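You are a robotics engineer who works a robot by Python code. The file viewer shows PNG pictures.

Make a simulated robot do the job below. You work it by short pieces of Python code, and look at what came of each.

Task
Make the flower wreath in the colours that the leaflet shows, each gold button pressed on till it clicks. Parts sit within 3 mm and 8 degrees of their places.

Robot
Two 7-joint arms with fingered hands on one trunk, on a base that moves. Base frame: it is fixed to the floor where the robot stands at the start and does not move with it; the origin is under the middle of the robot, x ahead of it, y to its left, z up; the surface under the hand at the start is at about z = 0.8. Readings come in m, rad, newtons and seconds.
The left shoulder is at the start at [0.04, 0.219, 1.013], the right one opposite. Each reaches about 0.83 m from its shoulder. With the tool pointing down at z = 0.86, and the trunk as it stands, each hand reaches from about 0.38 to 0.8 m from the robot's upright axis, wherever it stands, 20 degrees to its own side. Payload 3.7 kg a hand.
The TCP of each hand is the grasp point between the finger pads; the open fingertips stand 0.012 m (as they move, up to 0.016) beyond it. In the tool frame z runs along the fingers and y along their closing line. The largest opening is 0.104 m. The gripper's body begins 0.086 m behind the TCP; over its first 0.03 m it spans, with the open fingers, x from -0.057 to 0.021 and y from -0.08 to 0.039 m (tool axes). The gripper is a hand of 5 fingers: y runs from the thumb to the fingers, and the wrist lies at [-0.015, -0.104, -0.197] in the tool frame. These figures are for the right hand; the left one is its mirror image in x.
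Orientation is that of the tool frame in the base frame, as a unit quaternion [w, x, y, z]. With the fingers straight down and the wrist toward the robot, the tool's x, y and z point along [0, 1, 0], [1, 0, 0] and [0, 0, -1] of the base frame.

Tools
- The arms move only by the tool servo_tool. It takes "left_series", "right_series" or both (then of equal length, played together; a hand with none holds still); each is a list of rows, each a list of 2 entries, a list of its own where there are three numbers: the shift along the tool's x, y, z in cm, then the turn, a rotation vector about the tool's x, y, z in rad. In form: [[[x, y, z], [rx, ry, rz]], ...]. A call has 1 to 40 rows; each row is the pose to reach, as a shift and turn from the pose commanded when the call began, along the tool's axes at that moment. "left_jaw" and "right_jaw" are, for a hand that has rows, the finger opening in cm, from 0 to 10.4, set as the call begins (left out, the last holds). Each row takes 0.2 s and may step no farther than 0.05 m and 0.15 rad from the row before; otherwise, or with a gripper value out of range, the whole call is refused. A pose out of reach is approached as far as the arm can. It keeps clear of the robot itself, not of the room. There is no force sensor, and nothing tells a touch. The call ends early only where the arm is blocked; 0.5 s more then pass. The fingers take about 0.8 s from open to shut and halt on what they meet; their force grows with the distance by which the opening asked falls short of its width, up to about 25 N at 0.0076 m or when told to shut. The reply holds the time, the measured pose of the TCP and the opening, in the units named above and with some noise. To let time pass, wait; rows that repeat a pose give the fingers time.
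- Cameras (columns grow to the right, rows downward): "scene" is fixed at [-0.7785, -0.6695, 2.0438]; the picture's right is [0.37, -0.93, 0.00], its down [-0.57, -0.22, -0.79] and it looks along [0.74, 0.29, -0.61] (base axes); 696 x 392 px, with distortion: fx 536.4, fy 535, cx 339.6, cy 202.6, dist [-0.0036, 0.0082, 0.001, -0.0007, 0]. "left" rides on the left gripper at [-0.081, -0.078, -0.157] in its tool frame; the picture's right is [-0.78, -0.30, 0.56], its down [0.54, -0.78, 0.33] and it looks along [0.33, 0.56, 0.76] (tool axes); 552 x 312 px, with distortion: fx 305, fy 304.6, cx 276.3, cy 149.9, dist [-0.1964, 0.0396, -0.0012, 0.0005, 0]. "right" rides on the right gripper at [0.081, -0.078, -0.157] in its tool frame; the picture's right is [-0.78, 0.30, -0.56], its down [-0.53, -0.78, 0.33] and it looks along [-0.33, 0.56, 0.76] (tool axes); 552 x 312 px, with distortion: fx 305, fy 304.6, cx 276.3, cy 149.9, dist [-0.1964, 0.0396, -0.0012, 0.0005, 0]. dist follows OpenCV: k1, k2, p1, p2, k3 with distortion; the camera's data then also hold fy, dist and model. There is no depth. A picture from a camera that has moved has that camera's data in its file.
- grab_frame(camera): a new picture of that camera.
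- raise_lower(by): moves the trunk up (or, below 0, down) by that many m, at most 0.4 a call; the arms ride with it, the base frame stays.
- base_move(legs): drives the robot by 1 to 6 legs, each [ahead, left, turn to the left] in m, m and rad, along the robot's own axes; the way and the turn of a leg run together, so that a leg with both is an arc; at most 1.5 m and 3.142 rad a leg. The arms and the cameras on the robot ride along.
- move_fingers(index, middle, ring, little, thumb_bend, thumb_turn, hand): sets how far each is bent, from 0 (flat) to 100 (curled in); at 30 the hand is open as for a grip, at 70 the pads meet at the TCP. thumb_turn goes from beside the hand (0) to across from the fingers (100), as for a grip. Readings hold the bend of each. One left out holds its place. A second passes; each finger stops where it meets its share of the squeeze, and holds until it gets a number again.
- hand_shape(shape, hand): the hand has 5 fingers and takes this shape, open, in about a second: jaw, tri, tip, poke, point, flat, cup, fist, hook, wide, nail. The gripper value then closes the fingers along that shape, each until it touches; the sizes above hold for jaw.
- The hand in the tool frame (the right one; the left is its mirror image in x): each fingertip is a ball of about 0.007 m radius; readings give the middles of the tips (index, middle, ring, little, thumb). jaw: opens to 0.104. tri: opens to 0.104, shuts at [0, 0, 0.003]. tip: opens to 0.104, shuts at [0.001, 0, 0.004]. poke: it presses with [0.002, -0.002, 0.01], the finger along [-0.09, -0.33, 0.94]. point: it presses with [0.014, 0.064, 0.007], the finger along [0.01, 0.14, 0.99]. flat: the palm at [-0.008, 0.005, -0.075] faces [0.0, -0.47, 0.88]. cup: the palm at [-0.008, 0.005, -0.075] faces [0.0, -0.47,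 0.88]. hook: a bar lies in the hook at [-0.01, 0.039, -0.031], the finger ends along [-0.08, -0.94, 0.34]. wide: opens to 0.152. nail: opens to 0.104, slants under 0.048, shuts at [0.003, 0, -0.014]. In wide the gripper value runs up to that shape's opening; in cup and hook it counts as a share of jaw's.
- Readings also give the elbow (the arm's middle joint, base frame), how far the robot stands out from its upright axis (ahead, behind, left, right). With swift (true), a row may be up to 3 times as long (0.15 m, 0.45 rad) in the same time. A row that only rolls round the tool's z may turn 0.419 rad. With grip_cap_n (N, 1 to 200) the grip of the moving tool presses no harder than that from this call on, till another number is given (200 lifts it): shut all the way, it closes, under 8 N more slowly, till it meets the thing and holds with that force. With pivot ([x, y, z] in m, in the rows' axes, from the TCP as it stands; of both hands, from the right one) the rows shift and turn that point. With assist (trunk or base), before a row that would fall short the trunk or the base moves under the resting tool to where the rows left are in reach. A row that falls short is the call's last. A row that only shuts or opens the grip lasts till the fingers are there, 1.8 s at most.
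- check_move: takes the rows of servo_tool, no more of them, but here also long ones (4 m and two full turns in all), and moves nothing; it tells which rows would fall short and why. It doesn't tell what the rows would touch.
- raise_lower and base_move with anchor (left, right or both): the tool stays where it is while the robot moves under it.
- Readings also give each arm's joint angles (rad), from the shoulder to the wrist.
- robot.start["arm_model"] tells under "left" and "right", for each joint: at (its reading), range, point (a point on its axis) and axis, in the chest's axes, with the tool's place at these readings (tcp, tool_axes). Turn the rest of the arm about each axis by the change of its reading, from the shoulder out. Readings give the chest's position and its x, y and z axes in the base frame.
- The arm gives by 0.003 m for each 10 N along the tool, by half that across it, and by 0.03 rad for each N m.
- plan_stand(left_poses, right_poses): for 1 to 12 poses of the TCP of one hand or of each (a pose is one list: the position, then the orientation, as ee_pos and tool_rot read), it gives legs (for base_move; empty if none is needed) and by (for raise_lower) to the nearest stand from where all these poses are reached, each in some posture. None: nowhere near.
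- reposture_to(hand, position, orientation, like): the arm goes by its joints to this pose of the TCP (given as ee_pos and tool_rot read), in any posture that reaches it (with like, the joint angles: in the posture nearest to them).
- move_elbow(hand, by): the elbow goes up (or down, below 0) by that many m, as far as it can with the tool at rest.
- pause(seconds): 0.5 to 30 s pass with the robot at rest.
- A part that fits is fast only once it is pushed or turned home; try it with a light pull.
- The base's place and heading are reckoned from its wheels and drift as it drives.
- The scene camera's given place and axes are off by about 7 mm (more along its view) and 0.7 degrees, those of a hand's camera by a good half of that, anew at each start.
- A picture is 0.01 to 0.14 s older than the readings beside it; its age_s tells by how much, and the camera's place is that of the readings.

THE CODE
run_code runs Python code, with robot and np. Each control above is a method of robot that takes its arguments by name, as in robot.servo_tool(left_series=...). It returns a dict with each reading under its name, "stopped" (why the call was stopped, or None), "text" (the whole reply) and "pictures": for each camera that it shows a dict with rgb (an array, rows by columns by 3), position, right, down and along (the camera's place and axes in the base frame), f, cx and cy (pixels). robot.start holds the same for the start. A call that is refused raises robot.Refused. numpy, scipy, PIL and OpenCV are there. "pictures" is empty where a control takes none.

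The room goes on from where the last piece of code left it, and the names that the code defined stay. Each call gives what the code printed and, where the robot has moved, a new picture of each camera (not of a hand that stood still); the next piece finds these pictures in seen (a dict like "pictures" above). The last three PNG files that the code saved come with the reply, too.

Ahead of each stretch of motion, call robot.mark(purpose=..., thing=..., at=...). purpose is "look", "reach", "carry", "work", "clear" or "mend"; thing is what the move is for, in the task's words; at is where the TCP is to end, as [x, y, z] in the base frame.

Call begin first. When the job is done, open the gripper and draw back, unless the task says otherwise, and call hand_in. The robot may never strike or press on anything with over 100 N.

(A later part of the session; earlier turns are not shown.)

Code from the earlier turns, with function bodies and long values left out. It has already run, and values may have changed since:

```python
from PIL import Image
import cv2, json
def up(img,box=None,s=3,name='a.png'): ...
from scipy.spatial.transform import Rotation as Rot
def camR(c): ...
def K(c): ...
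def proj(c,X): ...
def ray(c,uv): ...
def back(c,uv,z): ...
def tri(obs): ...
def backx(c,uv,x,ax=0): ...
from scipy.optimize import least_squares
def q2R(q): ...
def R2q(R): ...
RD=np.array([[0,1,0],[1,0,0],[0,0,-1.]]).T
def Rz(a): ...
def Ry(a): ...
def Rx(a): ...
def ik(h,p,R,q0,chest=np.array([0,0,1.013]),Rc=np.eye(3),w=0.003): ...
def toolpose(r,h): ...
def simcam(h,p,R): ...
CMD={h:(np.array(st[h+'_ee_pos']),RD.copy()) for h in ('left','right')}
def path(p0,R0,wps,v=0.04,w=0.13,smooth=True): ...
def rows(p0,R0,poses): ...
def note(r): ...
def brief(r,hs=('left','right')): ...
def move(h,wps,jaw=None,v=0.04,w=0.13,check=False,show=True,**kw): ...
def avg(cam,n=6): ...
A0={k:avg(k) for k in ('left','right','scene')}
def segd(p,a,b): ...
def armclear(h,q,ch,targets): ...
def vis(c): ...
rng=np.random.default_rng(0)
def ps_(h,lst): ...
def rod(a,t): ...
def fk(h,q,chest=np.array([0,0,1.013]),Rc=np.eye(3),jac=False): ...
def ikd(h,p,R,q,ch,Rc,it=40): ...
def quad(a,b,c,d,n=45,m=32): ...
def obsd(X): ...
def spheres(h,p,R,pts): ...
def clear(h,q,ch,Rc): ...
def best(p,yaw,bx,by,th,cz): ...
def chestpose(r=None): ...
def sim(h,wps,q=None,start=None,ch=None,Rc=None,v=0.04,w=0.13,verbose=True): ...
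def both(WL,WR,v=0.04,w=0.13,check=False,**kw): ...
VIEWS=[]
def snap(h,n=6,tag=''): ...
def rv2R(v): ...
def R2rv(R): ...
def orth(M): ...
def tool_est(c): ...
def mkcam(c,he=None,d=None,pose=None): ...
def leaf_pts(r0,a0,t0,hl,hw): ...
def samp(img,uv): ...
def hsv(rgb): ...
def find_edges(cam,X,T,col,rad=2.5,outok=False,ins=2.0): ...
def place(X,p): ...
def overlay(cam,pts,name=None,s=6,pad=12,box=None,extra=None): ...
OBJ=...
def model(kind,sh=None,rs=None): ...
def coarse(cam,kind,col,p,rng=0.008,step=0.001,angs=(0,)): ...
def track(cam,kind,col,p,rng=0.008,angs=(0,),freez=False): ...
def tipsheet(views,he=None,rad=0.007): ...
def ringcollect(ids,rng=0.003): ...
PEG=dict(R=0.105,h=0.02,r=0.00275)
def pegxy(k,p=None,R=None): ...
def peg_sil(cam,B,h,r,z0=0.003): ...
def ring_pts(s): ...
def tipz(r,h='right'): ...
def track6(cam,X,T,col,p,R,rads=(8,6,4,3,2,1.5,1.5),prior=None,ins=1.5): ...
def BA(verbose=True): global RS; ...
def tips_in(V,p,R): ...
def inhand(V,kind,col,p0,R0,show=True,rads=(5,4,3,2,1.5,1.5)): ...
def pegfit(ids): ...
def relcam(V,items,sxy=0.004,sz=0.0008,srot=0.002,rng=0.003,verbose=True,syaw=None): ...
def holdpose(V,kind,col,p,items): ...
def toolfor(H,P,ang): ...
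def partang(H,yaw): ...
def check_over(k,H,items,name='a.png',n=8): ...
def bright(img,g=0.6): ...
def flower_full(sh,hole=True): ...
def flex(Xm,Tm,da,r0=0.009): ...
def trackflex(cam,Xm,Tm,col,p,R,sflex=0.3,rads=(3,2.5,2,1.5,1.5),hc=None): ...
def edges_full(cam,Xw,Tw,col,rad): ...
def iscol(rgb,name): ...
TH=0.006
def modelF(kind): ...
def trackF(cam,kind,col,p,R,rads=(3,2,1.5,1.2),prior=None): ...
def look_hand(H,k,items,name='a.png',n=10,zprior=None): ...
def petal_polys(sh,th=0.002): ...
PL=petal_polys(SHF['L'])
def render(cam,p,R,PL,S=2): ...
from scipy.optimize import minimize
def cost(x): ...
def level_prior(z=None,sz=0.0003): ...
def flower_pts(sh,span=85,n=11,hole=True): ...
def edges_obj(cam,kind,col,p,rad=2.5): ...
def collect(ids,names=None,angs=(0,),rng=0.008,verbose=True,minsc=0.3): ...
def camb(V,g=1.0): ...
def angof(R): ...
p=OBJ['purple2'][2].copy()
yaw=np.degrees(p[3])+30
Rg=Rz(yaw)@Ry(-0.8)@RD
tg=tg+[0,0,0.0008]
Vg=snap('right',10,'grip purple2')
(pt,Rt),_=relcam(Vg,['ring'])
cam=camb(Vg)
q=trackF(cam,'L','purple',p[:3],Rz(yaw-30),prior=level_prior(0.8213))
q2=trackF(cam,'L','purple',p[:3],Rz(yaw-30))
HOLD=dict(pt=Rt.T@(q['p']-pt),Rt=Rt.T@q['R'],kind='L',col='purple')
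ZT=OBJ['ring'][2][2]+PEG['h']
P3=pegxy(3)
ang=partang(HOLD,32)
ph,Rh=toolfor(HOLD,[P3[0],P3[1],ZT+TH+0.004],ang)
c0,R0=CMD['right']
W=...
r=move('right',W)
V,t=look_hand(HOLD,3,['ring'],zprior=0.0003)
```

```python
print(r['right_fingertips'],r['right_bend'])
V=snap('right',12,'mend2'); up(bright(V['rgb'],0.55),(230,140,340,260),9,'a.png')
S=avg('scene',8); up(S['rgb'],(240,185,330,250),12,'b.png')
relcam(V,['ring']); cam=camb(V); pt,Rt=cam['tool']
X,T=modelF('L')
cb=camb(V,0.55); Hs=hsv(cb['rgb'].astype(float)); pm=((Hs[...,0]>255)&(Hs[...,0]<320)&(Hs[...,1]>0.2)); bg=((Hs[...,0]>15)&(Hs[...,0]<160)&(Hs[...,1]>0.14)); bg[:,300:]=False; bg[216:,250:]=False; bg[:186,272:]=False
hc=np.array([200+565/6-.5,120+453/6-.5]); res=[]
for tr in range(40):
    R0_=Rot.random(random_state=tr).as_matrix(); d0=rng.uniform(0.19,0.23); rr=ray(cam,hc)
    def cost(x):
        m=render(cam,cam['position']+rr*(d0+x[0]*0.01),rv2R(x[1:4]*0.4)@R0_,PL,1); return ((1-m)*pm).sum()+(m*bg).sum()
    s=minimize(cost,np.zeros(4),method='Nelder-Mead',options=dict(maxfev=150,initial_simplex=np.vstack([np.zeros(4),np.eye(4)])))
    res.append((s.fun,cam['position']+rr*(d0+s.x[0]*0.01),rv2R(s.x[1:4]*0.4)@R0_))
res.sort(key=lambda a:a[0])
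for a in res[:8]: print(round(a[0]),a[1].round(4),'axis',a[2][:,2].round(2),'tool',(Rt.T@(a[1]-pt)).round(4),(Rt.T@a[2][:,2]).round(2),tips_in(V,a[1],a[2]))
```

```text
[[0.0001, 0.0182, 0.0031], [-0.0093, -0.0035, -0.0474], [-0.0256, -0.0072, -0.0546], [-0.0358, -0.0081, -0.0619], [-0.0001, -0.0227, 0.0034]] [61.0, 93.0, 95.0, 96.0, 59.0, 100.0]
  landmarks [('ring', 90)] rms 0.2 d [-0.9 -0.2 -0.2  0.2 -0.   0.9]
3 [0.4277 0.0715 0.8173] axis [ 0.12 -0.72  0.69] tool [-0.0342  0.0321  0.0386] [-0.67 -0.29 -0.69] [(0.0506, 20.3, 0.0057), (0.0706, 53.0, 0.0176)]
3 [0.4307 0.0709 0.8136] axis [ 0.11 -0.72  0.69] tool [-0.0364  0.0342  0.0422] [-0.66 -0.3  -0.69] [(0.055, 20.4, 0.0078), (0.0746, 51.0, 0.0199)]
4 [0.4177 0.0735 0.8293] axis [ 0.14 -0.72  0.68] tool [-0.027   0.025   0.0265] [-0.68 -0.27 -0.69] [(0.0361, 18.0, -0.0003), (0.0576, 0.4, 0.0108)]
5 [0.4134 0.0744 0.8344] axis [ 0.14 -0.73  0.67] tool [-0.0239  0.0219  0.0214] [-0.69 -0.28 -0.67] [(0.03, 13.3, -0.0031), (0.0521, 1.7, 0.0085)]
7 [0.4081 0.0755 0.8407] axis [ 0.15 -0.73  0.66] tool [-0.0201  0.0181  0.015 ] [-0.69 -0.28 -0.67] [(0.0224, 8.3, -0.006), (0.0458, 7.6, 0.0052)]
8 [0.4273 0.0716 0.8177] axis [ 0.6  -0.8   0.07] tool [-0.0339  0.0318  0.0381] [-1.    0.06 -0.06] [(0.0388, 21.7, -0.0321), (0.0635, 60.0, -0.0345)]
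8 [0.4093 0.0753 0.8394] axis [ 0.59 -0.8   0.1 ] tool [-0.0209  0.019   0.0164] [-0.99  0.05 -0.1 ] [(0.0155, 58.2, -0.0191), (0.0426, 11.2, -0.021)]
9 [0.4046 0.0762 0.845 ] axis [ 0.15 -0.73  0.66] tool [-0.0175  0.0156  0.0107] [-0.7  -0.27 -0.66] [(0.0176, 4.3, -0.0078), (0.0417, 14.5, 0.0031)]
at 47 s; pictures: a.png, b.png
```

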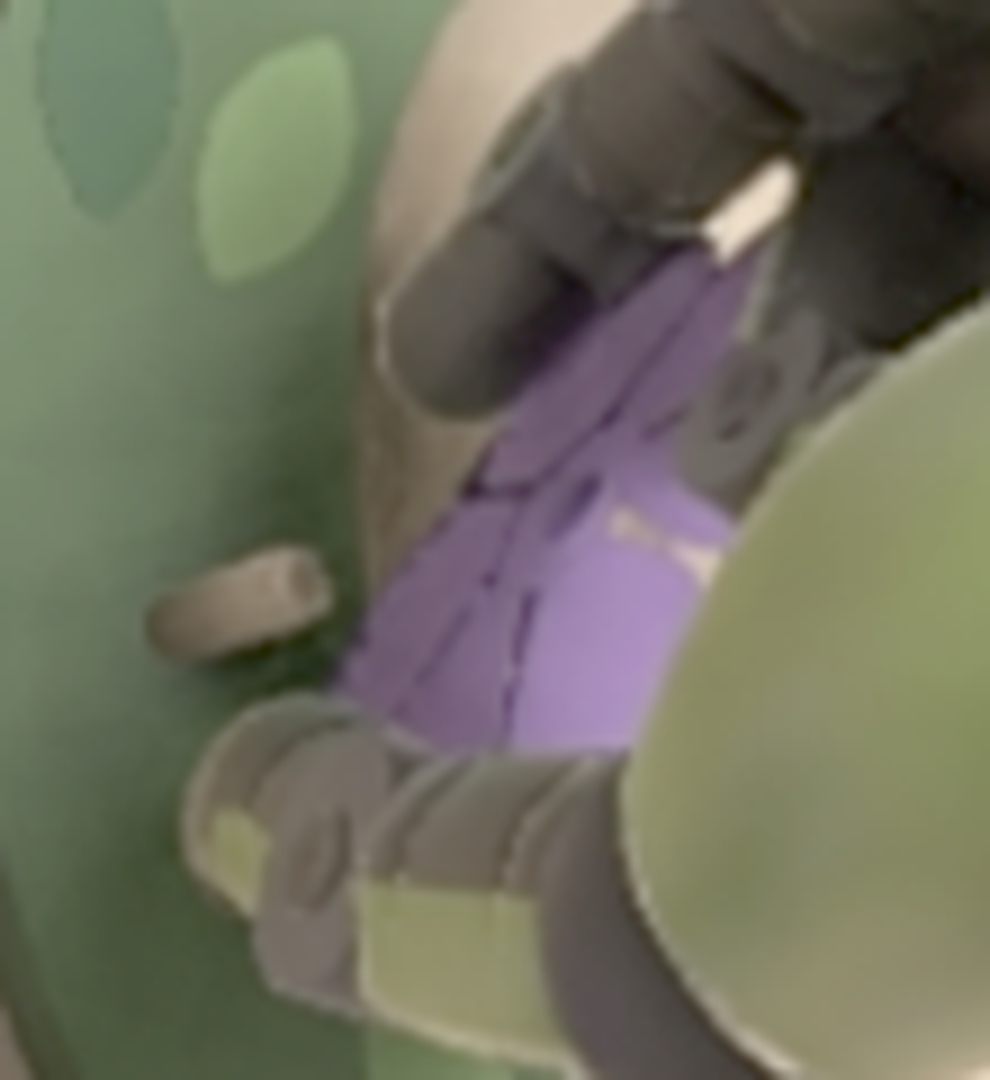

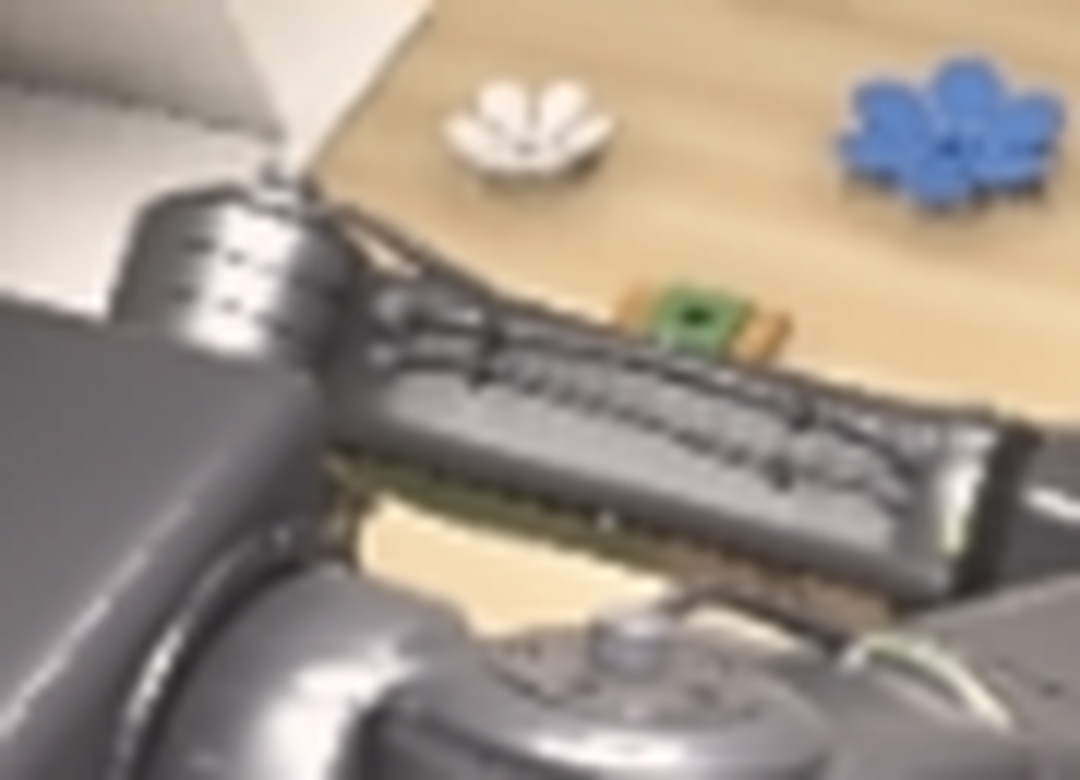

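```python
c0,R0=CMD['right']
W=[(c0+[0.03,-0.015,0.003],R0,0.02),(c0+[0.065,-0.04,0.002],R0,0.02),(c0+[0.065,-0.04,-0.003],R0,0.02)]
robot.mark(purpose='mend',thing='purple large flower',at=W[-1][0].tolist())
r=move('right',W); print(r['right_fingertips'])
V=snap('right',8,'mend3'); up(bright(V['rgb'],0.6),(150,90,400,312),5,'a.png')
```

```text
t 48.7 stopped None base [-0.0015, 0.001, 0.003] chest [-0.0003, 0.0022, 1.1629]
  right [0.4488 0.0436 0.857 ] err mm [0.9 1.3 4.4] rot err [ 0.004 -0.006  0.   ] w 0.0002 elbow [0.313, -0.3177, 1.039] q [1.141, 0.38, -1.449, 1.88, 0.651, -1.232, 0.955]
[[0.002, 0.0017, 0.0037], [-0.0088, -0.0036, -0.0508], [-0.0256, -0.0078, -0.0572], [-0.0357, -0.0079, -0.0634], [0.0, -0.0087, 0.0033]]
at 49 s; pictures: scene, right, a.png
```

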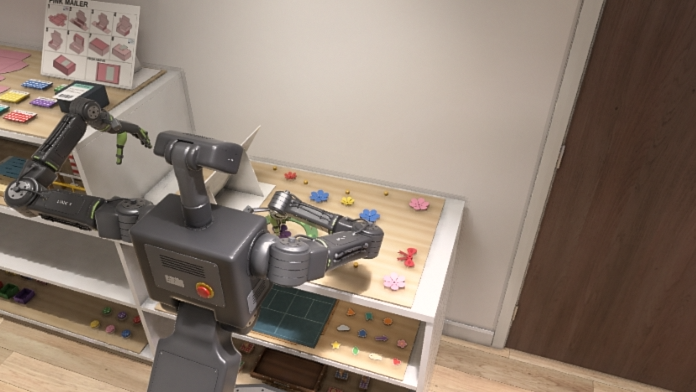

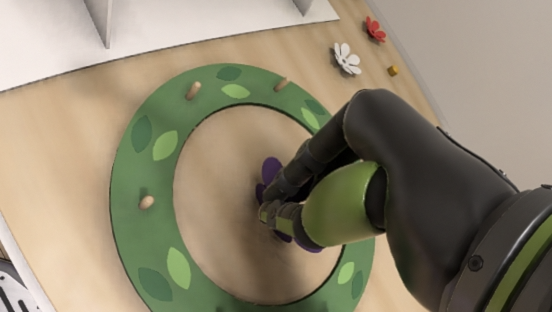

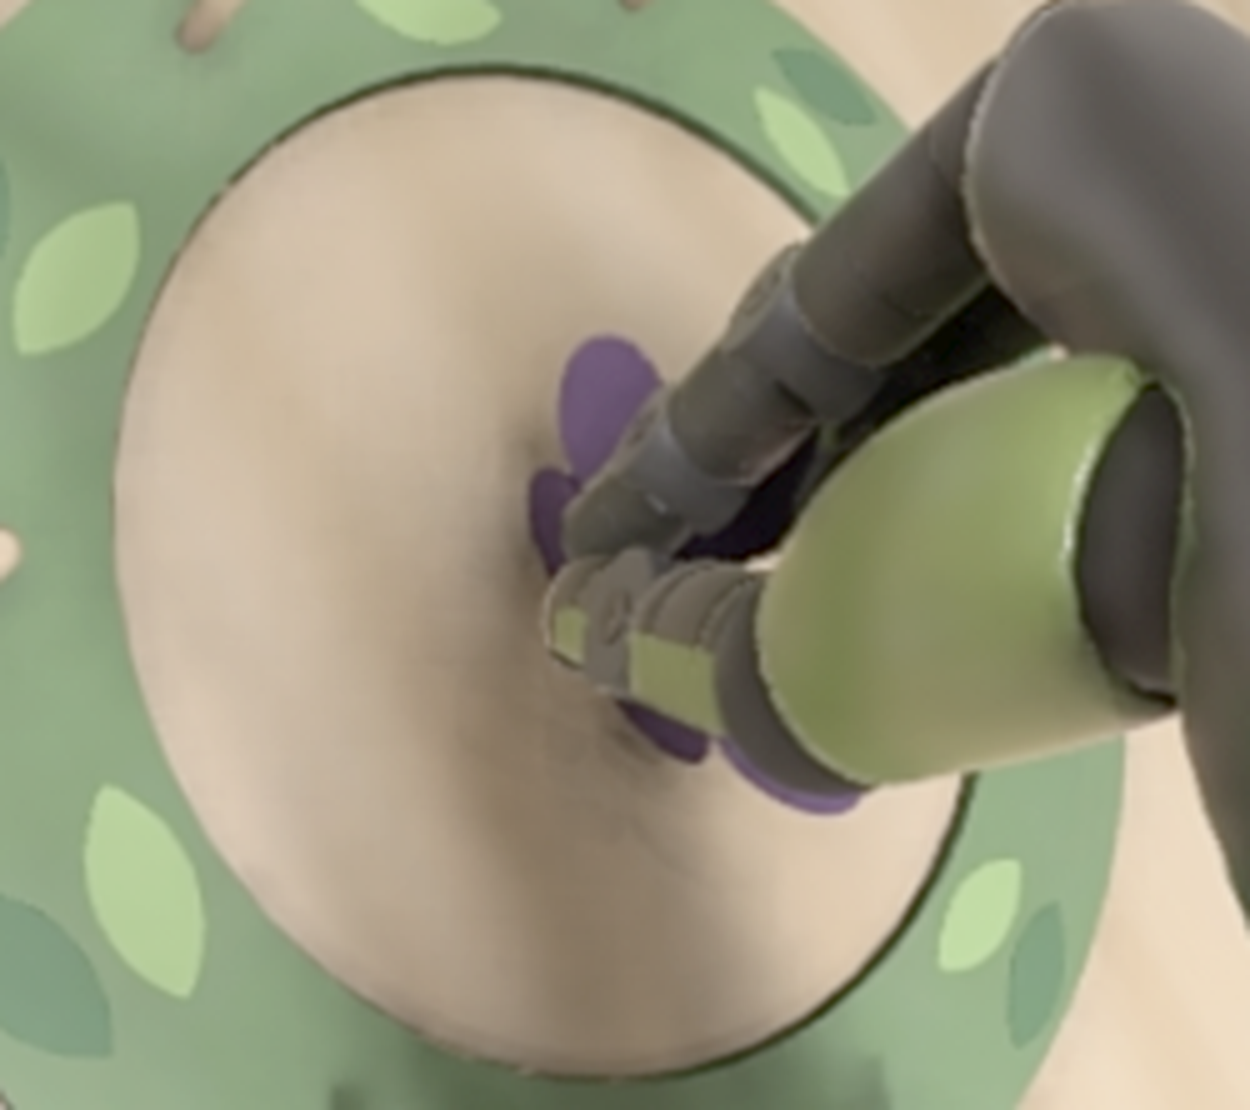

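```python
V=snap('right',20,'mend3'); up(bright(V['rgb'],0.5),(235,140,345,270),9,'a.png')
S=avg('scene',12); up(S['rgb'],(260,205,320,250),18,'b.png')
relcam(V,['ring']); cam=camb(V); pt,Rt=cam['tool']; print(pt)
cb=camb(V,0.5); Hs=hsv(cb['rgb'].astype(float)); pm=((Hs[...,0]>255)&(Hs[...,0]<320)&(Hs[...,1]>0.16)); bg=((Hs[...,0]>15)&(Hs[...,0]<45)&(Hs[...,1]>0.10)&(Hs[...,2]>0.5))
pm[:140]=0; pm[:,340:]=0; pm[:,:240]=0
Image.fromarray((np.dstack([pm,bg,pm*0])*255).astype(np.uint8)).crop((235,140,345,270)).resize((660,780),0).save('c.png')
```

```text
landmarks [('ring', 140)] rms 0.24 d [-0.3 -0.5 -0.1 -0.4 -0.1  0.2]
[0.44839522 0.0433932  0.85703209]
at 49 s; pictures: a.png, b.png, c.png
```

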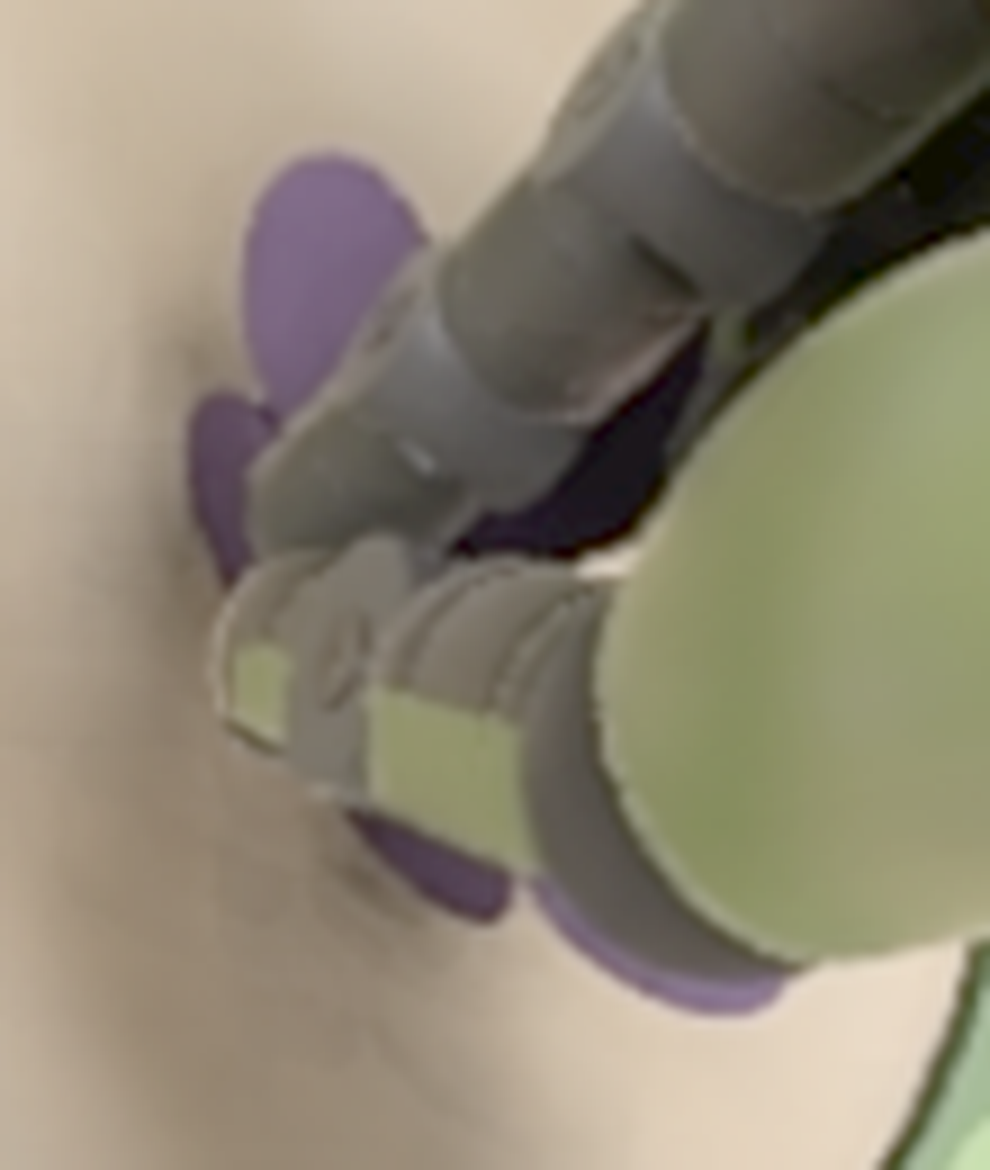

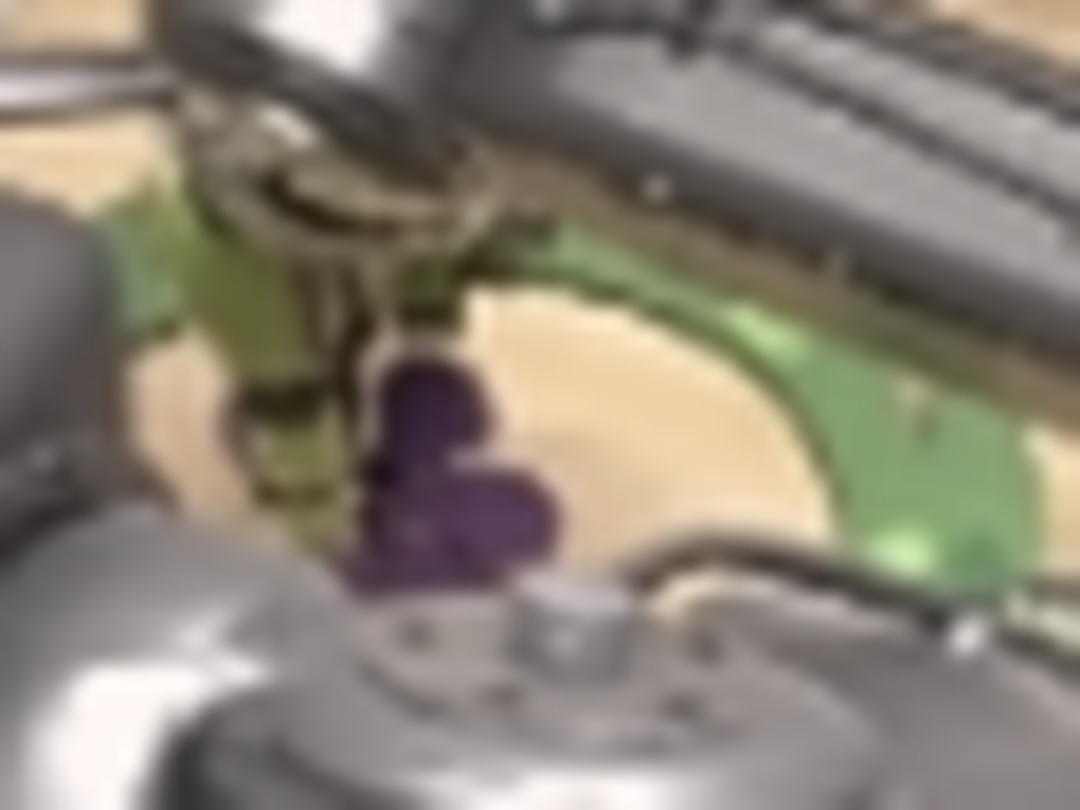

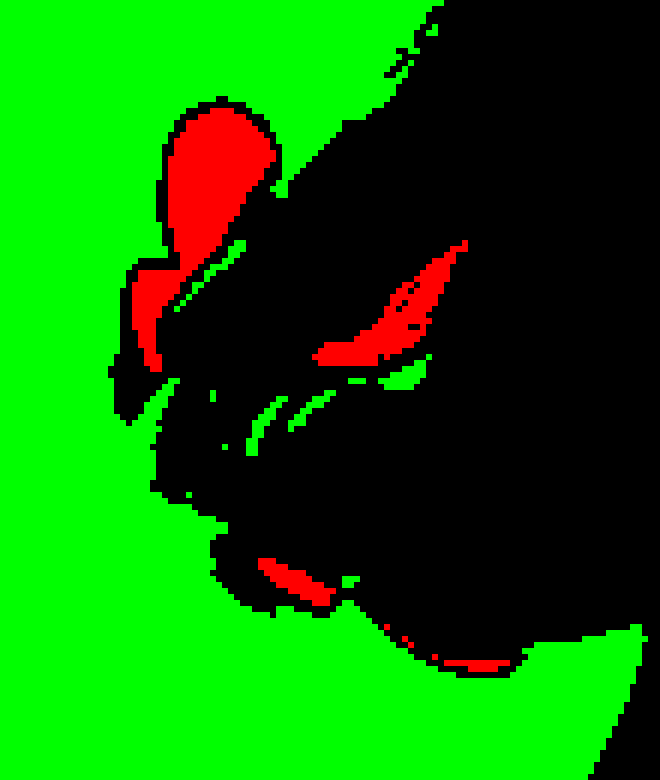

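```python
bg[176:216,262:300]=False; bg[176:196,262:282]=False
bg2=bg.copy(); bg2[178:215,259:297]=False
# scene camera: align by the ring and loose flowers
Sc=dict(A0['scene']); obs=[('blueA',(170+747/5,110+434/5)),('whA',(170+571/5,110+430/5)),('yelS',(170+887/5,110+458/5)),('pinkA',(170+1246/5,110+478/5)),('pinkB',(170+1122/5,110+860/5)),('purple',(170+957/5,110+647/5))]
def scam(x,rgb):
    c=dict(Sc); c['position']=Sc['position']+x[:3]; M=camR(Sc)@rv2R(x[3:]).T; c['right'],c['down'],c['along']=M; c['rgb']=rgb; return c
s=least_squares(lambda x:np.r_[np.concatenate([proj(scam(x,None),OBJ[n][2][:3])-(np.array(u)-.4) for n,u in obs])/0.5,x[:3]/0.01,x[3:]/0.015],np.zeros(6)); SX=s.x; print(SX.round(4),s.fun.round(1))
cs=scam(SX,S['rgb']); Hq=hsv(S['rgb'].astype(float)); pms=((Hq[...,0]>270)&(Hq[...,0]<330)&(Hq[...,1]>0.25)); pms[:215]=0; pms[245:]=0; pms[:,:265]=0; pms[:,300:]=0
bgs=np.zeros_like(pms); bgs[220:242,264:305]=((Hq[...,0]>20)&(Hq[...,0]<45)&(Hq[...,2]>0.65))[220:242,264:305]
def render2(cam,p,R):
    m=np.zeros(cam['rgb'].shape[:2],np.uint8)
    for Q in PL: cv2.fillConvexPoly(m,cv2.convexHull((proj(cam,Q@R.T+p)*16).astype(np.int32)),255,cv2.LINE_AA,4)
    return m/255.
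ys,xs=np.nonzero(pm|bg2); res=[]
for tr in range(30):
    R0_=Rot.random(random_state=100+tr).as_matrix(); pc=np.array([0.455,0.03,0.845])
    def cost(x):
        p_=pc+x[:3]*0.01; R_=rv2R(x[3:]*0.4)@R0_
        m=render2(cam,p_,R_); m2=render2(cs,p_,R_); low=(np.vstack(PL)@R_.T+p_)[:,2].min()
        return (1-m[pm]).sum()+m[bg2].sum()+3*((1-m2[pms]).sum()+m2[bgs].sum())+((low-0.815)*3000)**2/4
    s=minimize(cost,np.zeros(6),method='Nelder-Mead',options=dict(maxfev=350,initial_simplex=np.vstack([np.zeros(6),np.eye(6)])))
    res.append((s.fun,pc+s.x[:3]*0.01,rv2R(s.x[3:]*0.4)@R0_))
res.sort(key=lambda a:a[0])
for a in res[:8]: print(round(a[0]),a[1].round(4),'axis',a[2][:,2].round(2),'tool',(Rt.T@(a[1]-pt)).round(4),(Rt.T@a[2][:,2]).round(2))
a=res[0]; allp=np.vstack([modelF('L')[0]])@a[2].T+a[1]
overlay(cb,allp,'a.png',8,box=(235,140,345,270)); overlay(cs,allp,'b.png',16,box=(260,205,320,250))
```

```text
[ 0.0024  0.0089 -0.005  -0.0031 -0.009  -0.0004] [ 0.3 -0.5  0.4  0.8  0.7  0.6 -0.4 -0.8 -0.5  0.7 -0.4 -0.9  0.2  0.9 -0.5 -0.2 -0.6 -0. ]
131 [0.4583 0.0329 0.8479] axis [ 1.   -0.05  0.07] tool [-0.0143  0.0024  0.0091] [-0.59  0.81 -0.06]
131 [0.4586 0.0327 0.8475] axis [ 1.   -0.05  0.07] tool [-0.0146  0.0025  0.0095] [-0.59  0.81 -0.06]
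132 [0.4588 0.0329 0.8473] axis [ 1.   -0.06  0.07] tool [-0.0145  0.0028  0.0097] [-0.59  0.8  -0.06]
133 [0.4584 0.0331 0.8474] axis [ 0.99 -0.06  0.08] tool [-0.0141  0.0026  0.0096] [-0.59  0.8  -0.07]
134 [0.4578 0.0329 0.8487] axis [ 1.   -0.05  0.07] tool [-0.0139  0.0021  0.0084] [-0.58  0.81 -0.06]
135 [0.4586 0.0331 0.8478] axis [ 1.   -0.06  0.07] tool [-0.0142  0.0028  0.0092] [-0.6   0.8  -0.06]
151 [0.4565 0.0328 0.8503] axis [ 1.   -0.04  0.08] tool [-0.0133  0.0009  0.0068] [-0.58  0.81 -0.07]
159 [0.4663 0.0326 0.8492] axis [-0.99  0.05 -0.14] tool [-0.0188  0.009   0.008 ] [ 0.58 -0.8   0.13]
at 49 s; pictures: a.png, b.png
```

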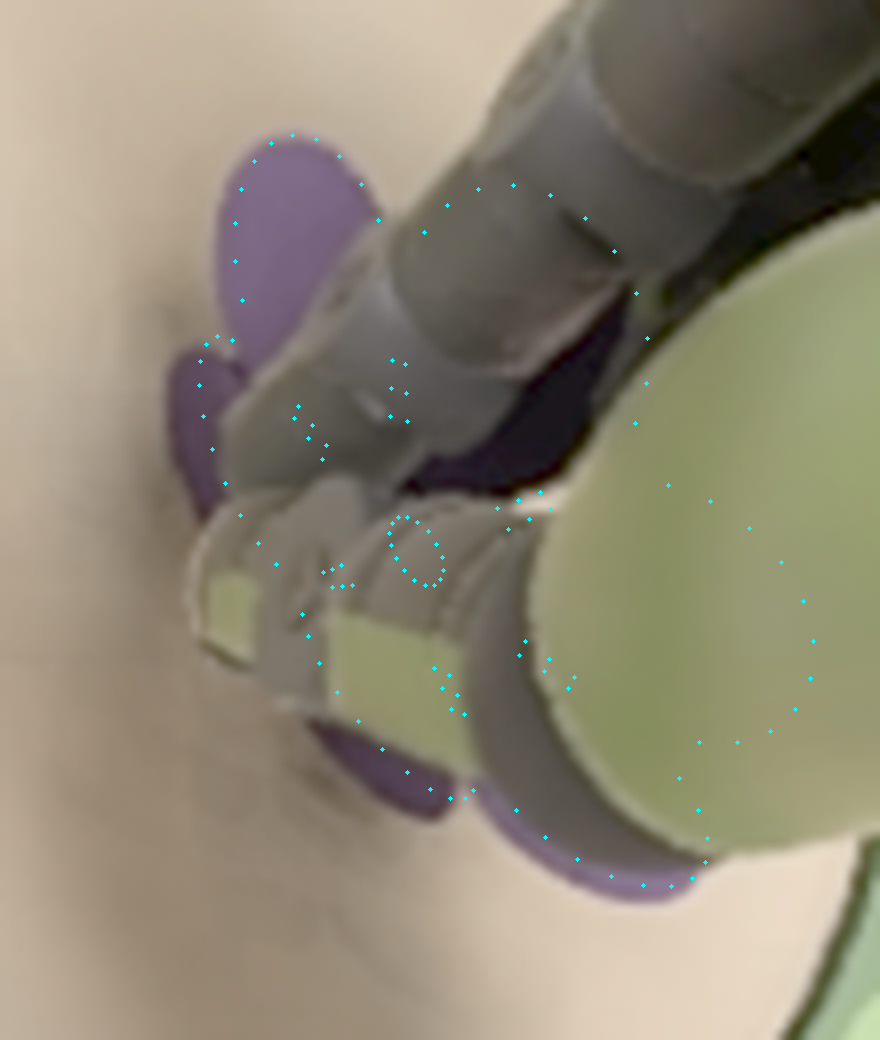

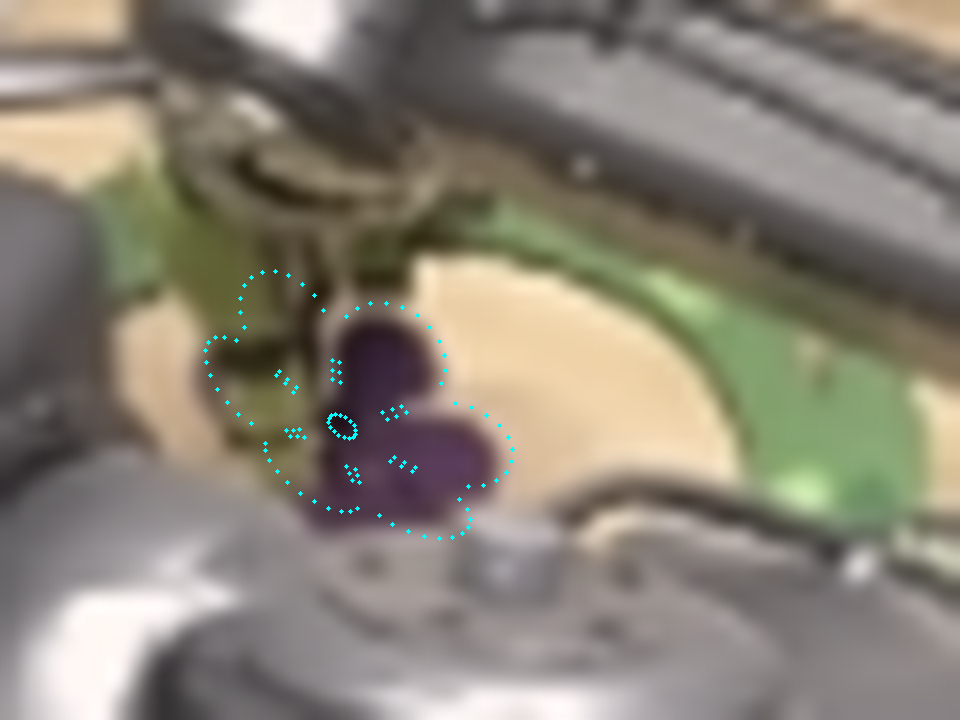

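```python
c0,R0=CMD['right']
W=[(c0+[-0.005,0,0.003],R0,0.004),(c0+[-0.012,0,0.006],R0,0.005),(c0+[-0.024,0,0.007],R0,0.007)]
robot.mark(purpose='mend',thing='purple large flower',at=(c0+[-0.05,0,0.007]).tolist())
r=move('right',W); print(r['right_fingertips'])
V=snap('right',6,'mend4'); up(bright(V['rgb'],0.6),(150,90,400,312),5,'a.png')
S=avg('scene',8); up(S['rgb'],(260,205,320,250),14,'b.png')
```

```text
t 50.6 stopped None base [-0.0015, 0.001, 0.003] chest [0.0016, 0.0018, 1.1615]
  right [0.4206 0.0422 0.8602] err mm [-3.3 -0.1  0.6] rot err [-0.001  0.002 -0.002] w 0.0002 elbow [0.3142, -0.3209, 1.0347] q [1.126, 0.389, -1.456, 1.97, 0.623, -1.3, 1.009]
[[0.0028, 0.0018, 0.0036], [-0.0077, -0.0027, -0.0552], [-0.0251, -0.0065, -0.0621], [-0.0353, -0.0069, -0.0671], [-0.0003, -0.009, 0.0037]]
at 51 s; pictures: scene, right, a.png, b.png
```

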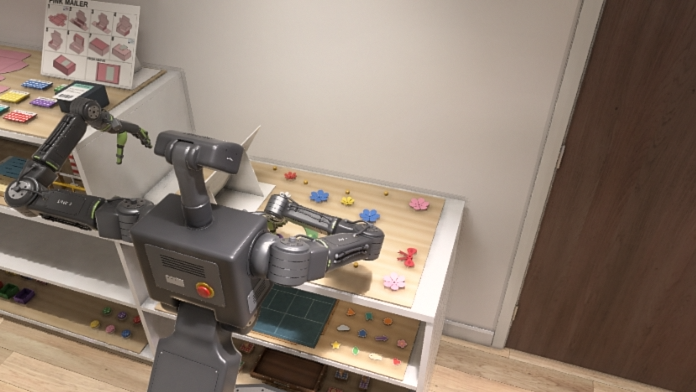

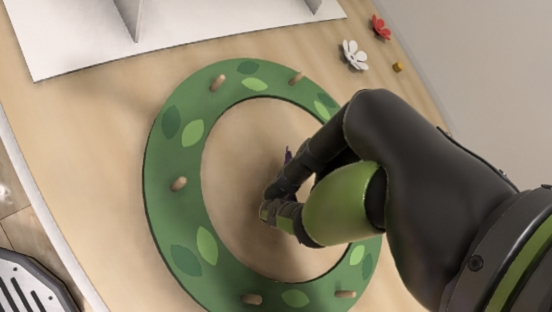

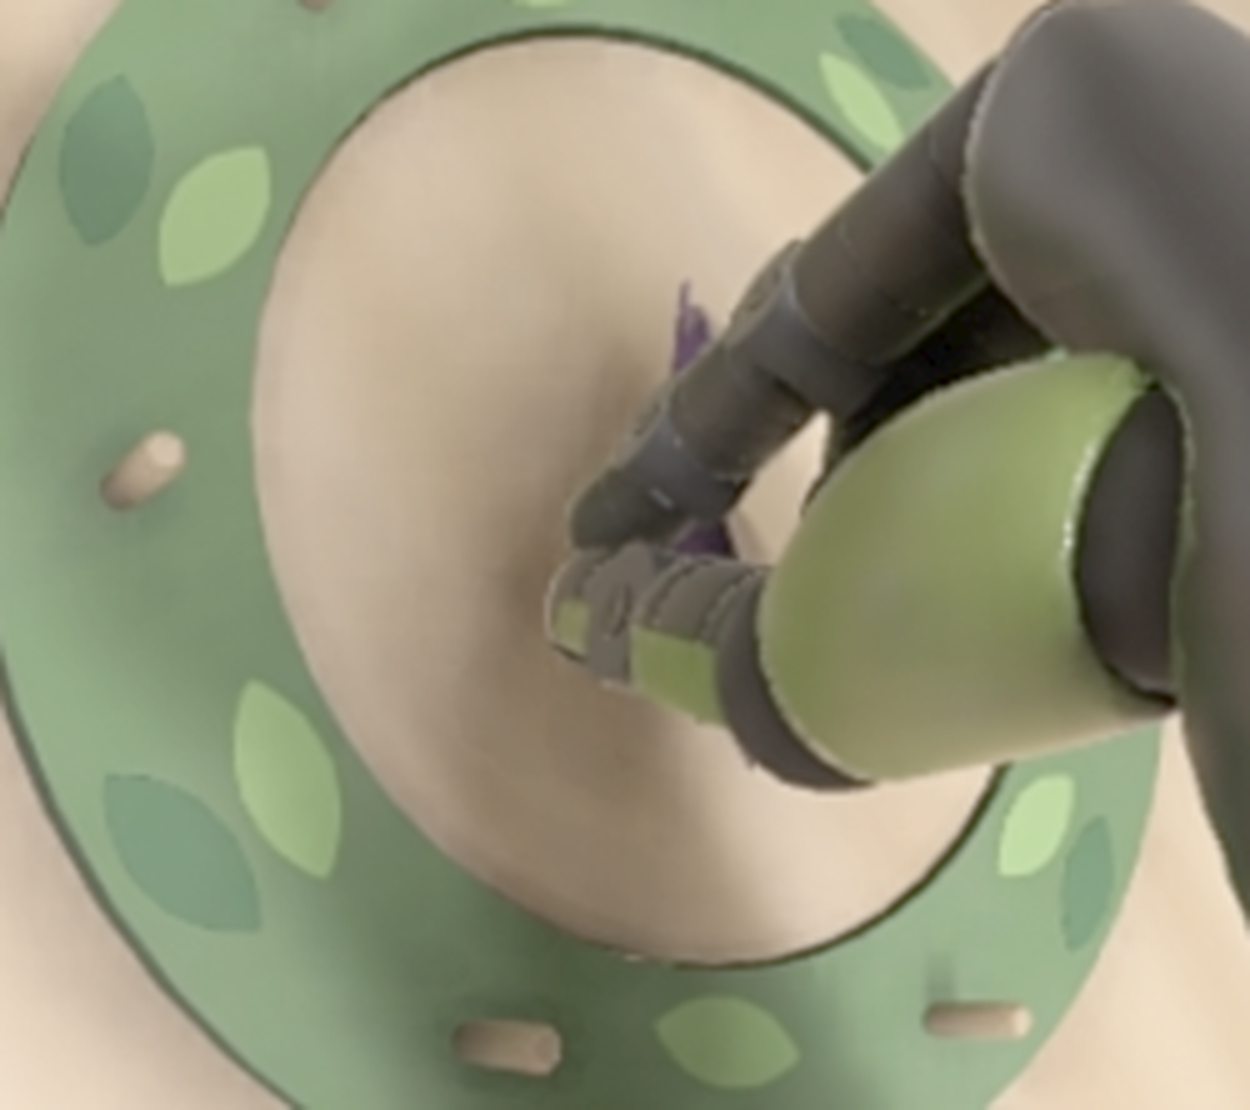

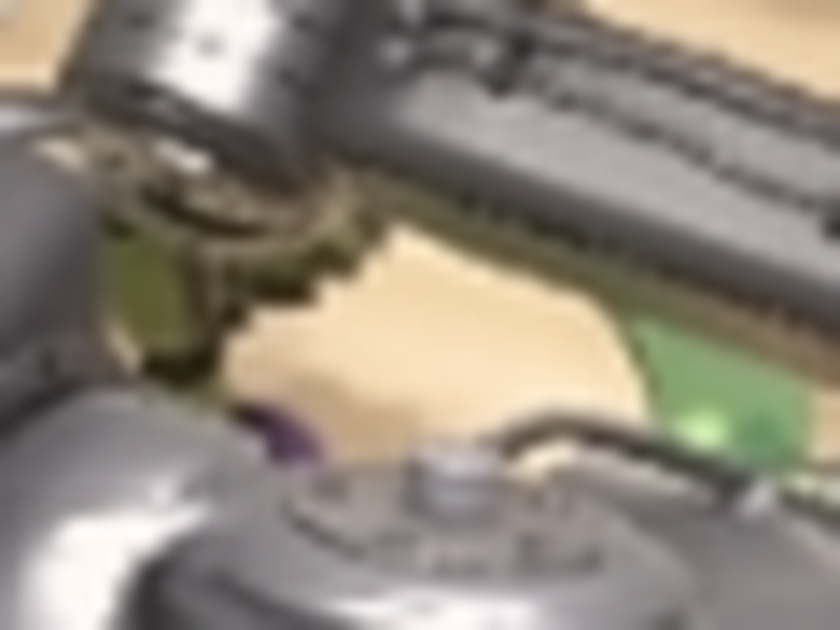

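```python
c0,R0=CMD['right']
W=[(c0+[-0.008,0,0.002],R0,0.005),(c0+[-0.022,0,0.008],R0,0.008)]
r=move('right',W); print(r['right_fingertips'])
V=snap('right',6,'mend5'); up(bright(V['rgb'],0.6),(150,90,400,312),5,'a.png')
```

```text
t 52.2 stopped None base [-0.0015, 0.001, 0.003] chest [0.0013, 0.0036, 1.1634]
  right [0.4025 0.0421 0.8676] err mm [ 0.6 -0.2  0. ] rot err [-0.001 -0.001 -0.006] w 0.0002 elbow [0.3126, -0.3226, 1.0385] q [1.127, 0.391, -1.468, 2.047, 0.606, -1.356, 1.063]
[[0.0028, 0.0018, 0.0036], [-0.0077, -0.0027, -0.0552], [-0.0251, -0.0065, -0.0621], [-0.0353, -0.0069, -0.0671], [-0.0003, -0.009, 0.0037]]
at 52 s; pictures: scene, right, a.png
```

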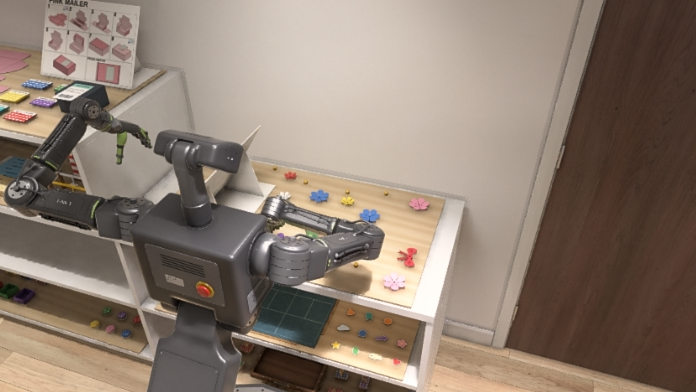

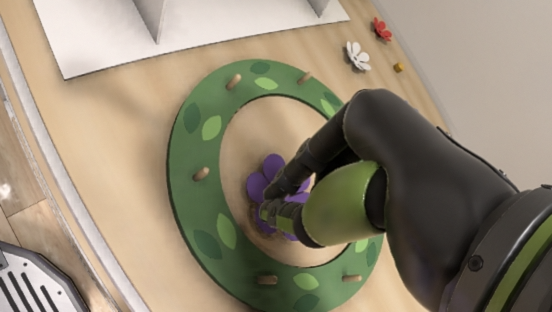

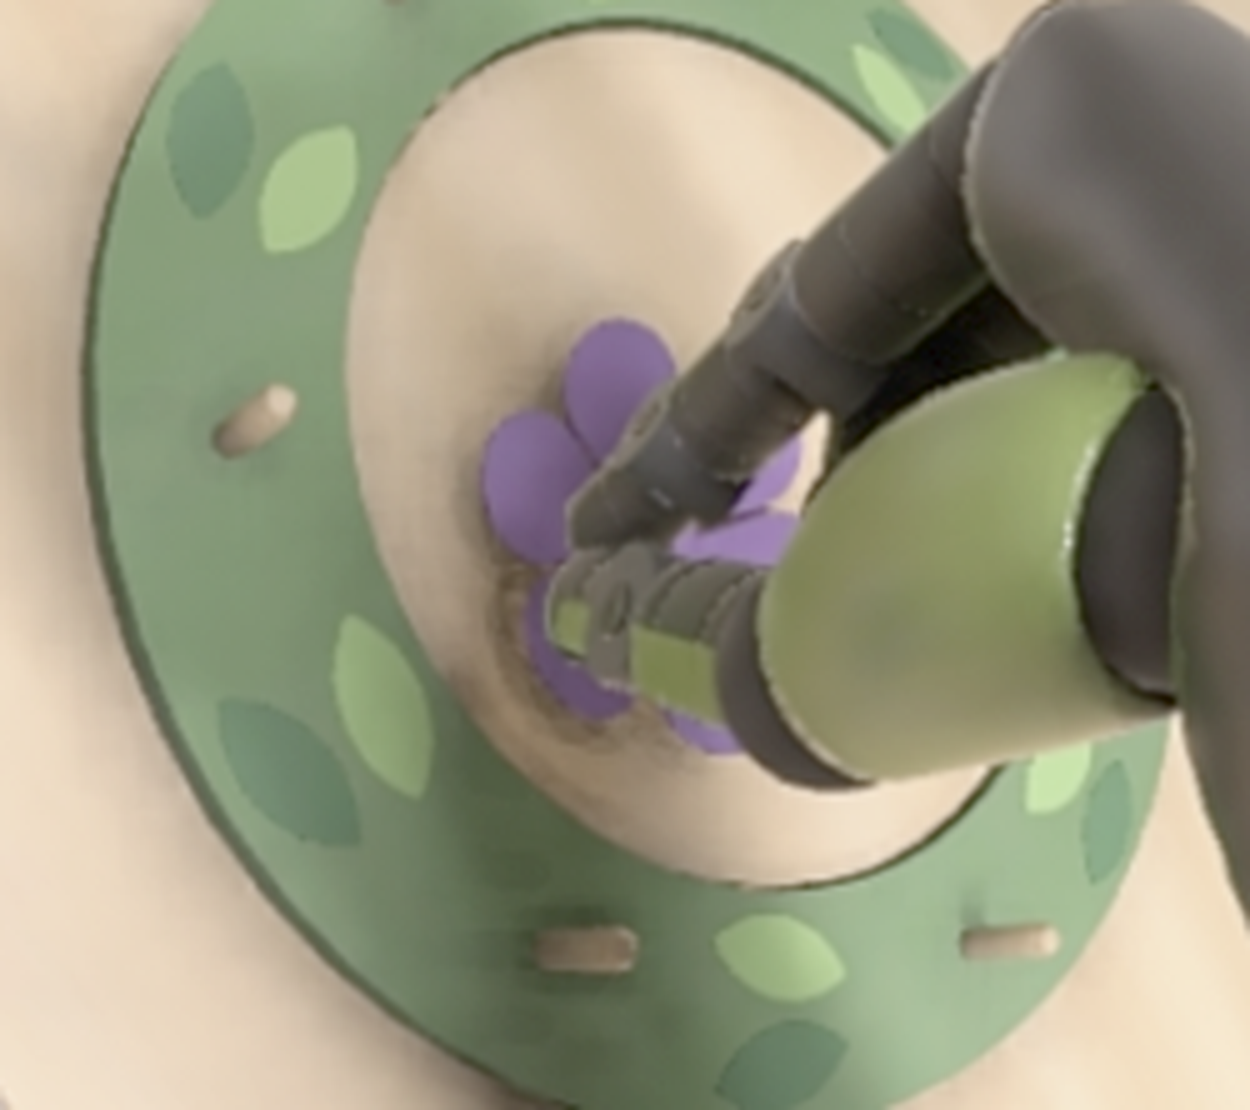

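```python
def sideview(V,x=0.0,res=0.00025,y0=-0.075,y1=0.075,z0=-0.07,z1=0.022):
    cam=mkcam(V); pt,Rt=cam['tool']; ys=np.arange(y0,y1,res); zs=np.arange(z0,z1,res)
    G=pt+np.stack(np.broadcast_arrays(x,ys[None,:],zs[:,None]),-1)@Rt.T; uv=proj(cam,G).astype(np.float32)
    im=cv2.remap(bright(V['rgb'],0.6),uv[...,0],uv[...,1],cv2.INTER_CUBIC)
    for y in np.arange(-0.07,0.071,0.01):
        for z in np.arange(-0.06,0.021,0.01): cv2.circle(im,(int((y-y0)/res),int((z-z0)/res)),1,(0,255,255),-1)
    for t_ in np.array(V['r'][V['h']+'_fingertips'])[[0,4]]: cv2.circle(im,(int((t_[1]-y0)/res),int((t_[2]-z0)/res)),3,(255,0,0),-1)
    cv2.putText(im,'%s %s'%(V['r'][V['h']+'_gripper_width'],V['r'][V['h']+'_bend']),(5,16),0,0.5,(255,255,0),1)
    return im
for v_ in VIEWS[18:]: print(v_['id'],v_['tag'],v_['r']['right_gripper_width'])
L=[sideview(VIEWS[i]) for i in (3,4,6,19,16,14,25,-1,21)]
Image.fromarray(np.vstack([np.hstack(L[i:i+3]) for i in (0,3,6)])).save('a.png')
```

```text
18 grip purple 0.0555
19 lifted purple 0.0555
20 over peg3 0.0551
21 over peg3 0.0487
22 purple on peg? 0.0487
23 peg3 0.0161
24 mend 0.0027
25 mend 0.0319
26 purple in ring 0.0776
27 at purple2 0.0704
28 grip purple2 0.0555
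29 peg3 0.0247
30 mend2 0.0247
31 mend3 0.0002
32 mend3 0.0002
33 mend4 0.0002
34 mend5 0.0002
at 52 s; pictures: a.png
```

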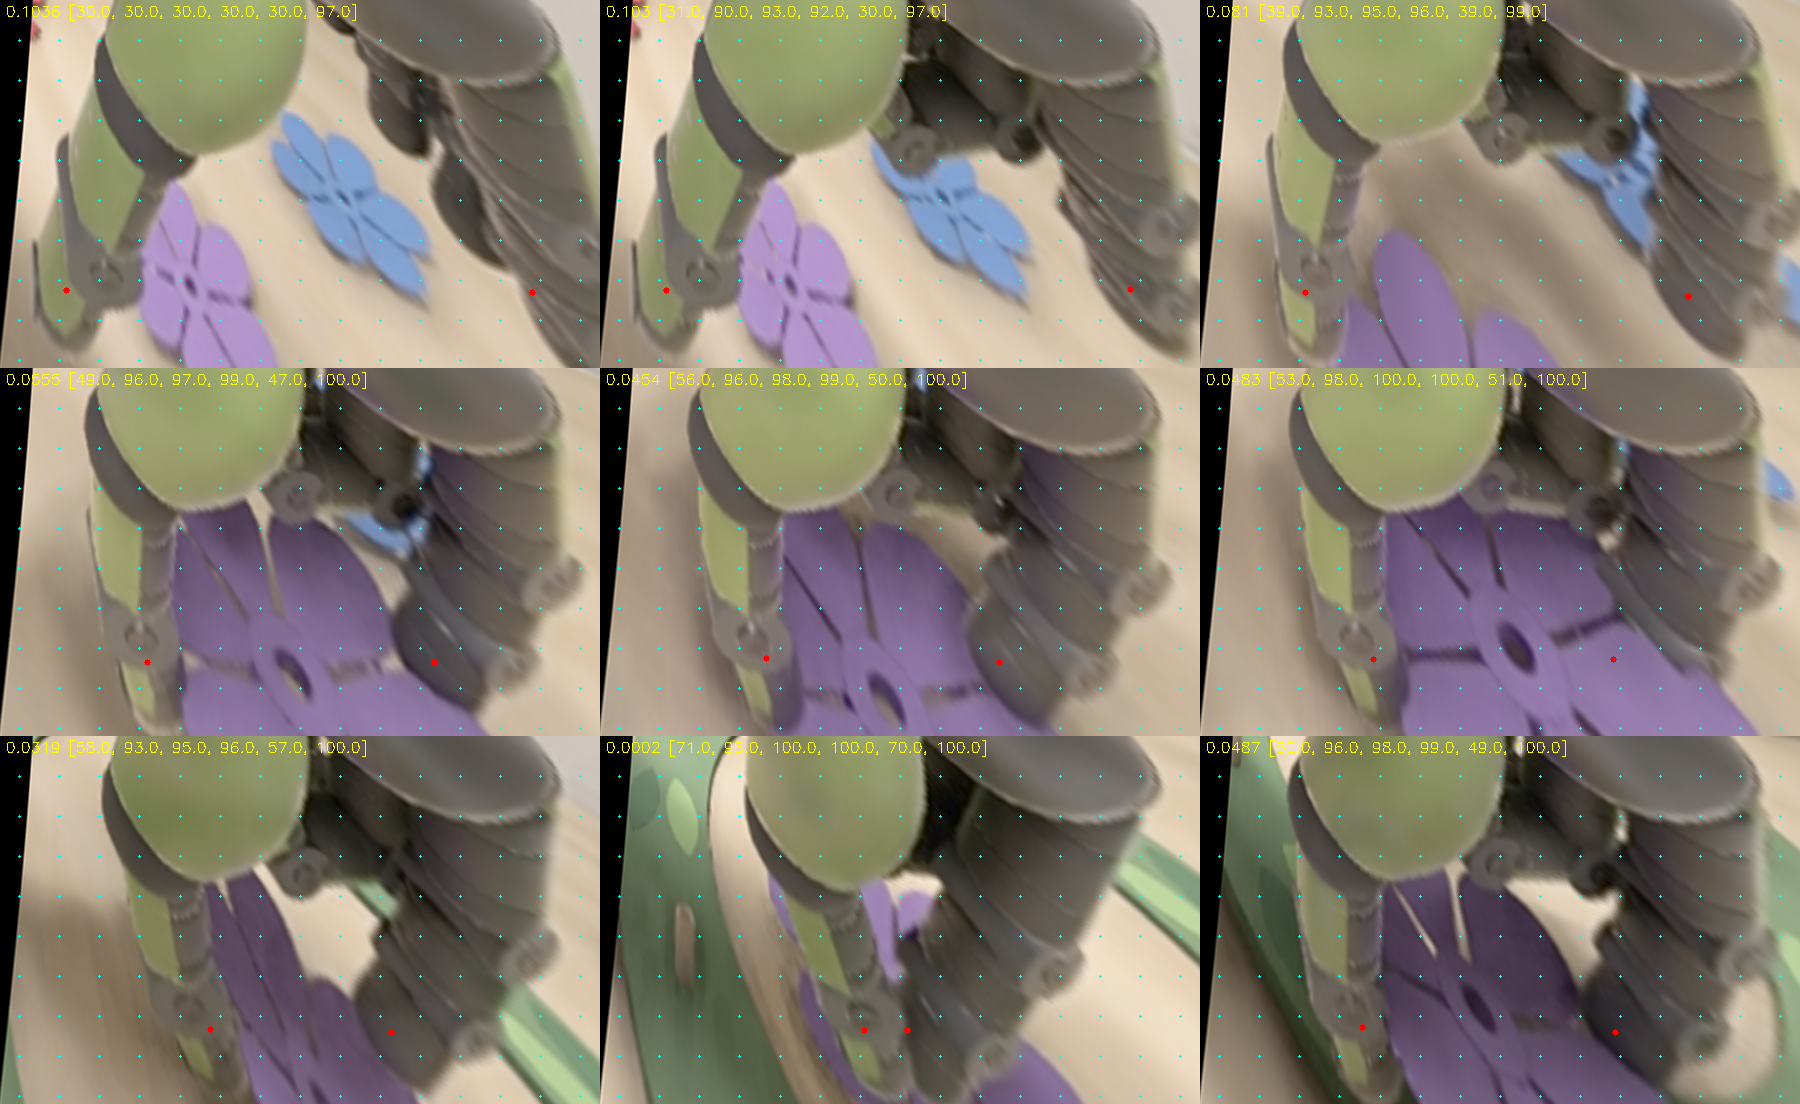

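```python
robot.mark(purpose='mend',thing='purple large flower',at=CMD['right'][0].tolist())
r=note(robot.hand_shape(shape='point',hand='right')); print(r['right_fingertips'],r['right_bend'],r['right_gripper_width'])
r=note(robot.move_fingers(thumb_bend=62,thumb_turn=100,hand='right')); print(r['right_fingertips'],r['right_bend'],r['right_gripper_width'],r['right_shape'])
V=snap('right',8,'point'); up(bright(V['rgb'],0.7),(180,70,420,290),5,'a.png'); Image.fromarray(sideview(V,x=0.007,y1=0.10,res=0.0002)).save('b.png')
```

```text
[[0.0129, 0.0634, 0.0001], [-0.0098, -0.0077, -0.0528], [-0.0247, -0.0095, -0.0579], [-0.0372, -0.01, -0.0603], [0.0182, 0.0331, -0.0271]] [26.0, 96.0, 97.0, 95.0, 100.0, 59.0] 0.0002
[[0.0132, 0.0552, 0.0041], [-0.0092, -0.008, -0.0576], [-0.0243, -0.0101, -0.0634], [-0.0386, -0.0096, -0.0647], [0.0172, 0.0181, -0.0121]] [32.0, 100.0, 100.0, 99.0, 89.0, 88.0] 0.026 fingers
at 55 s; pictures: scene, right, a.png, b.png
```

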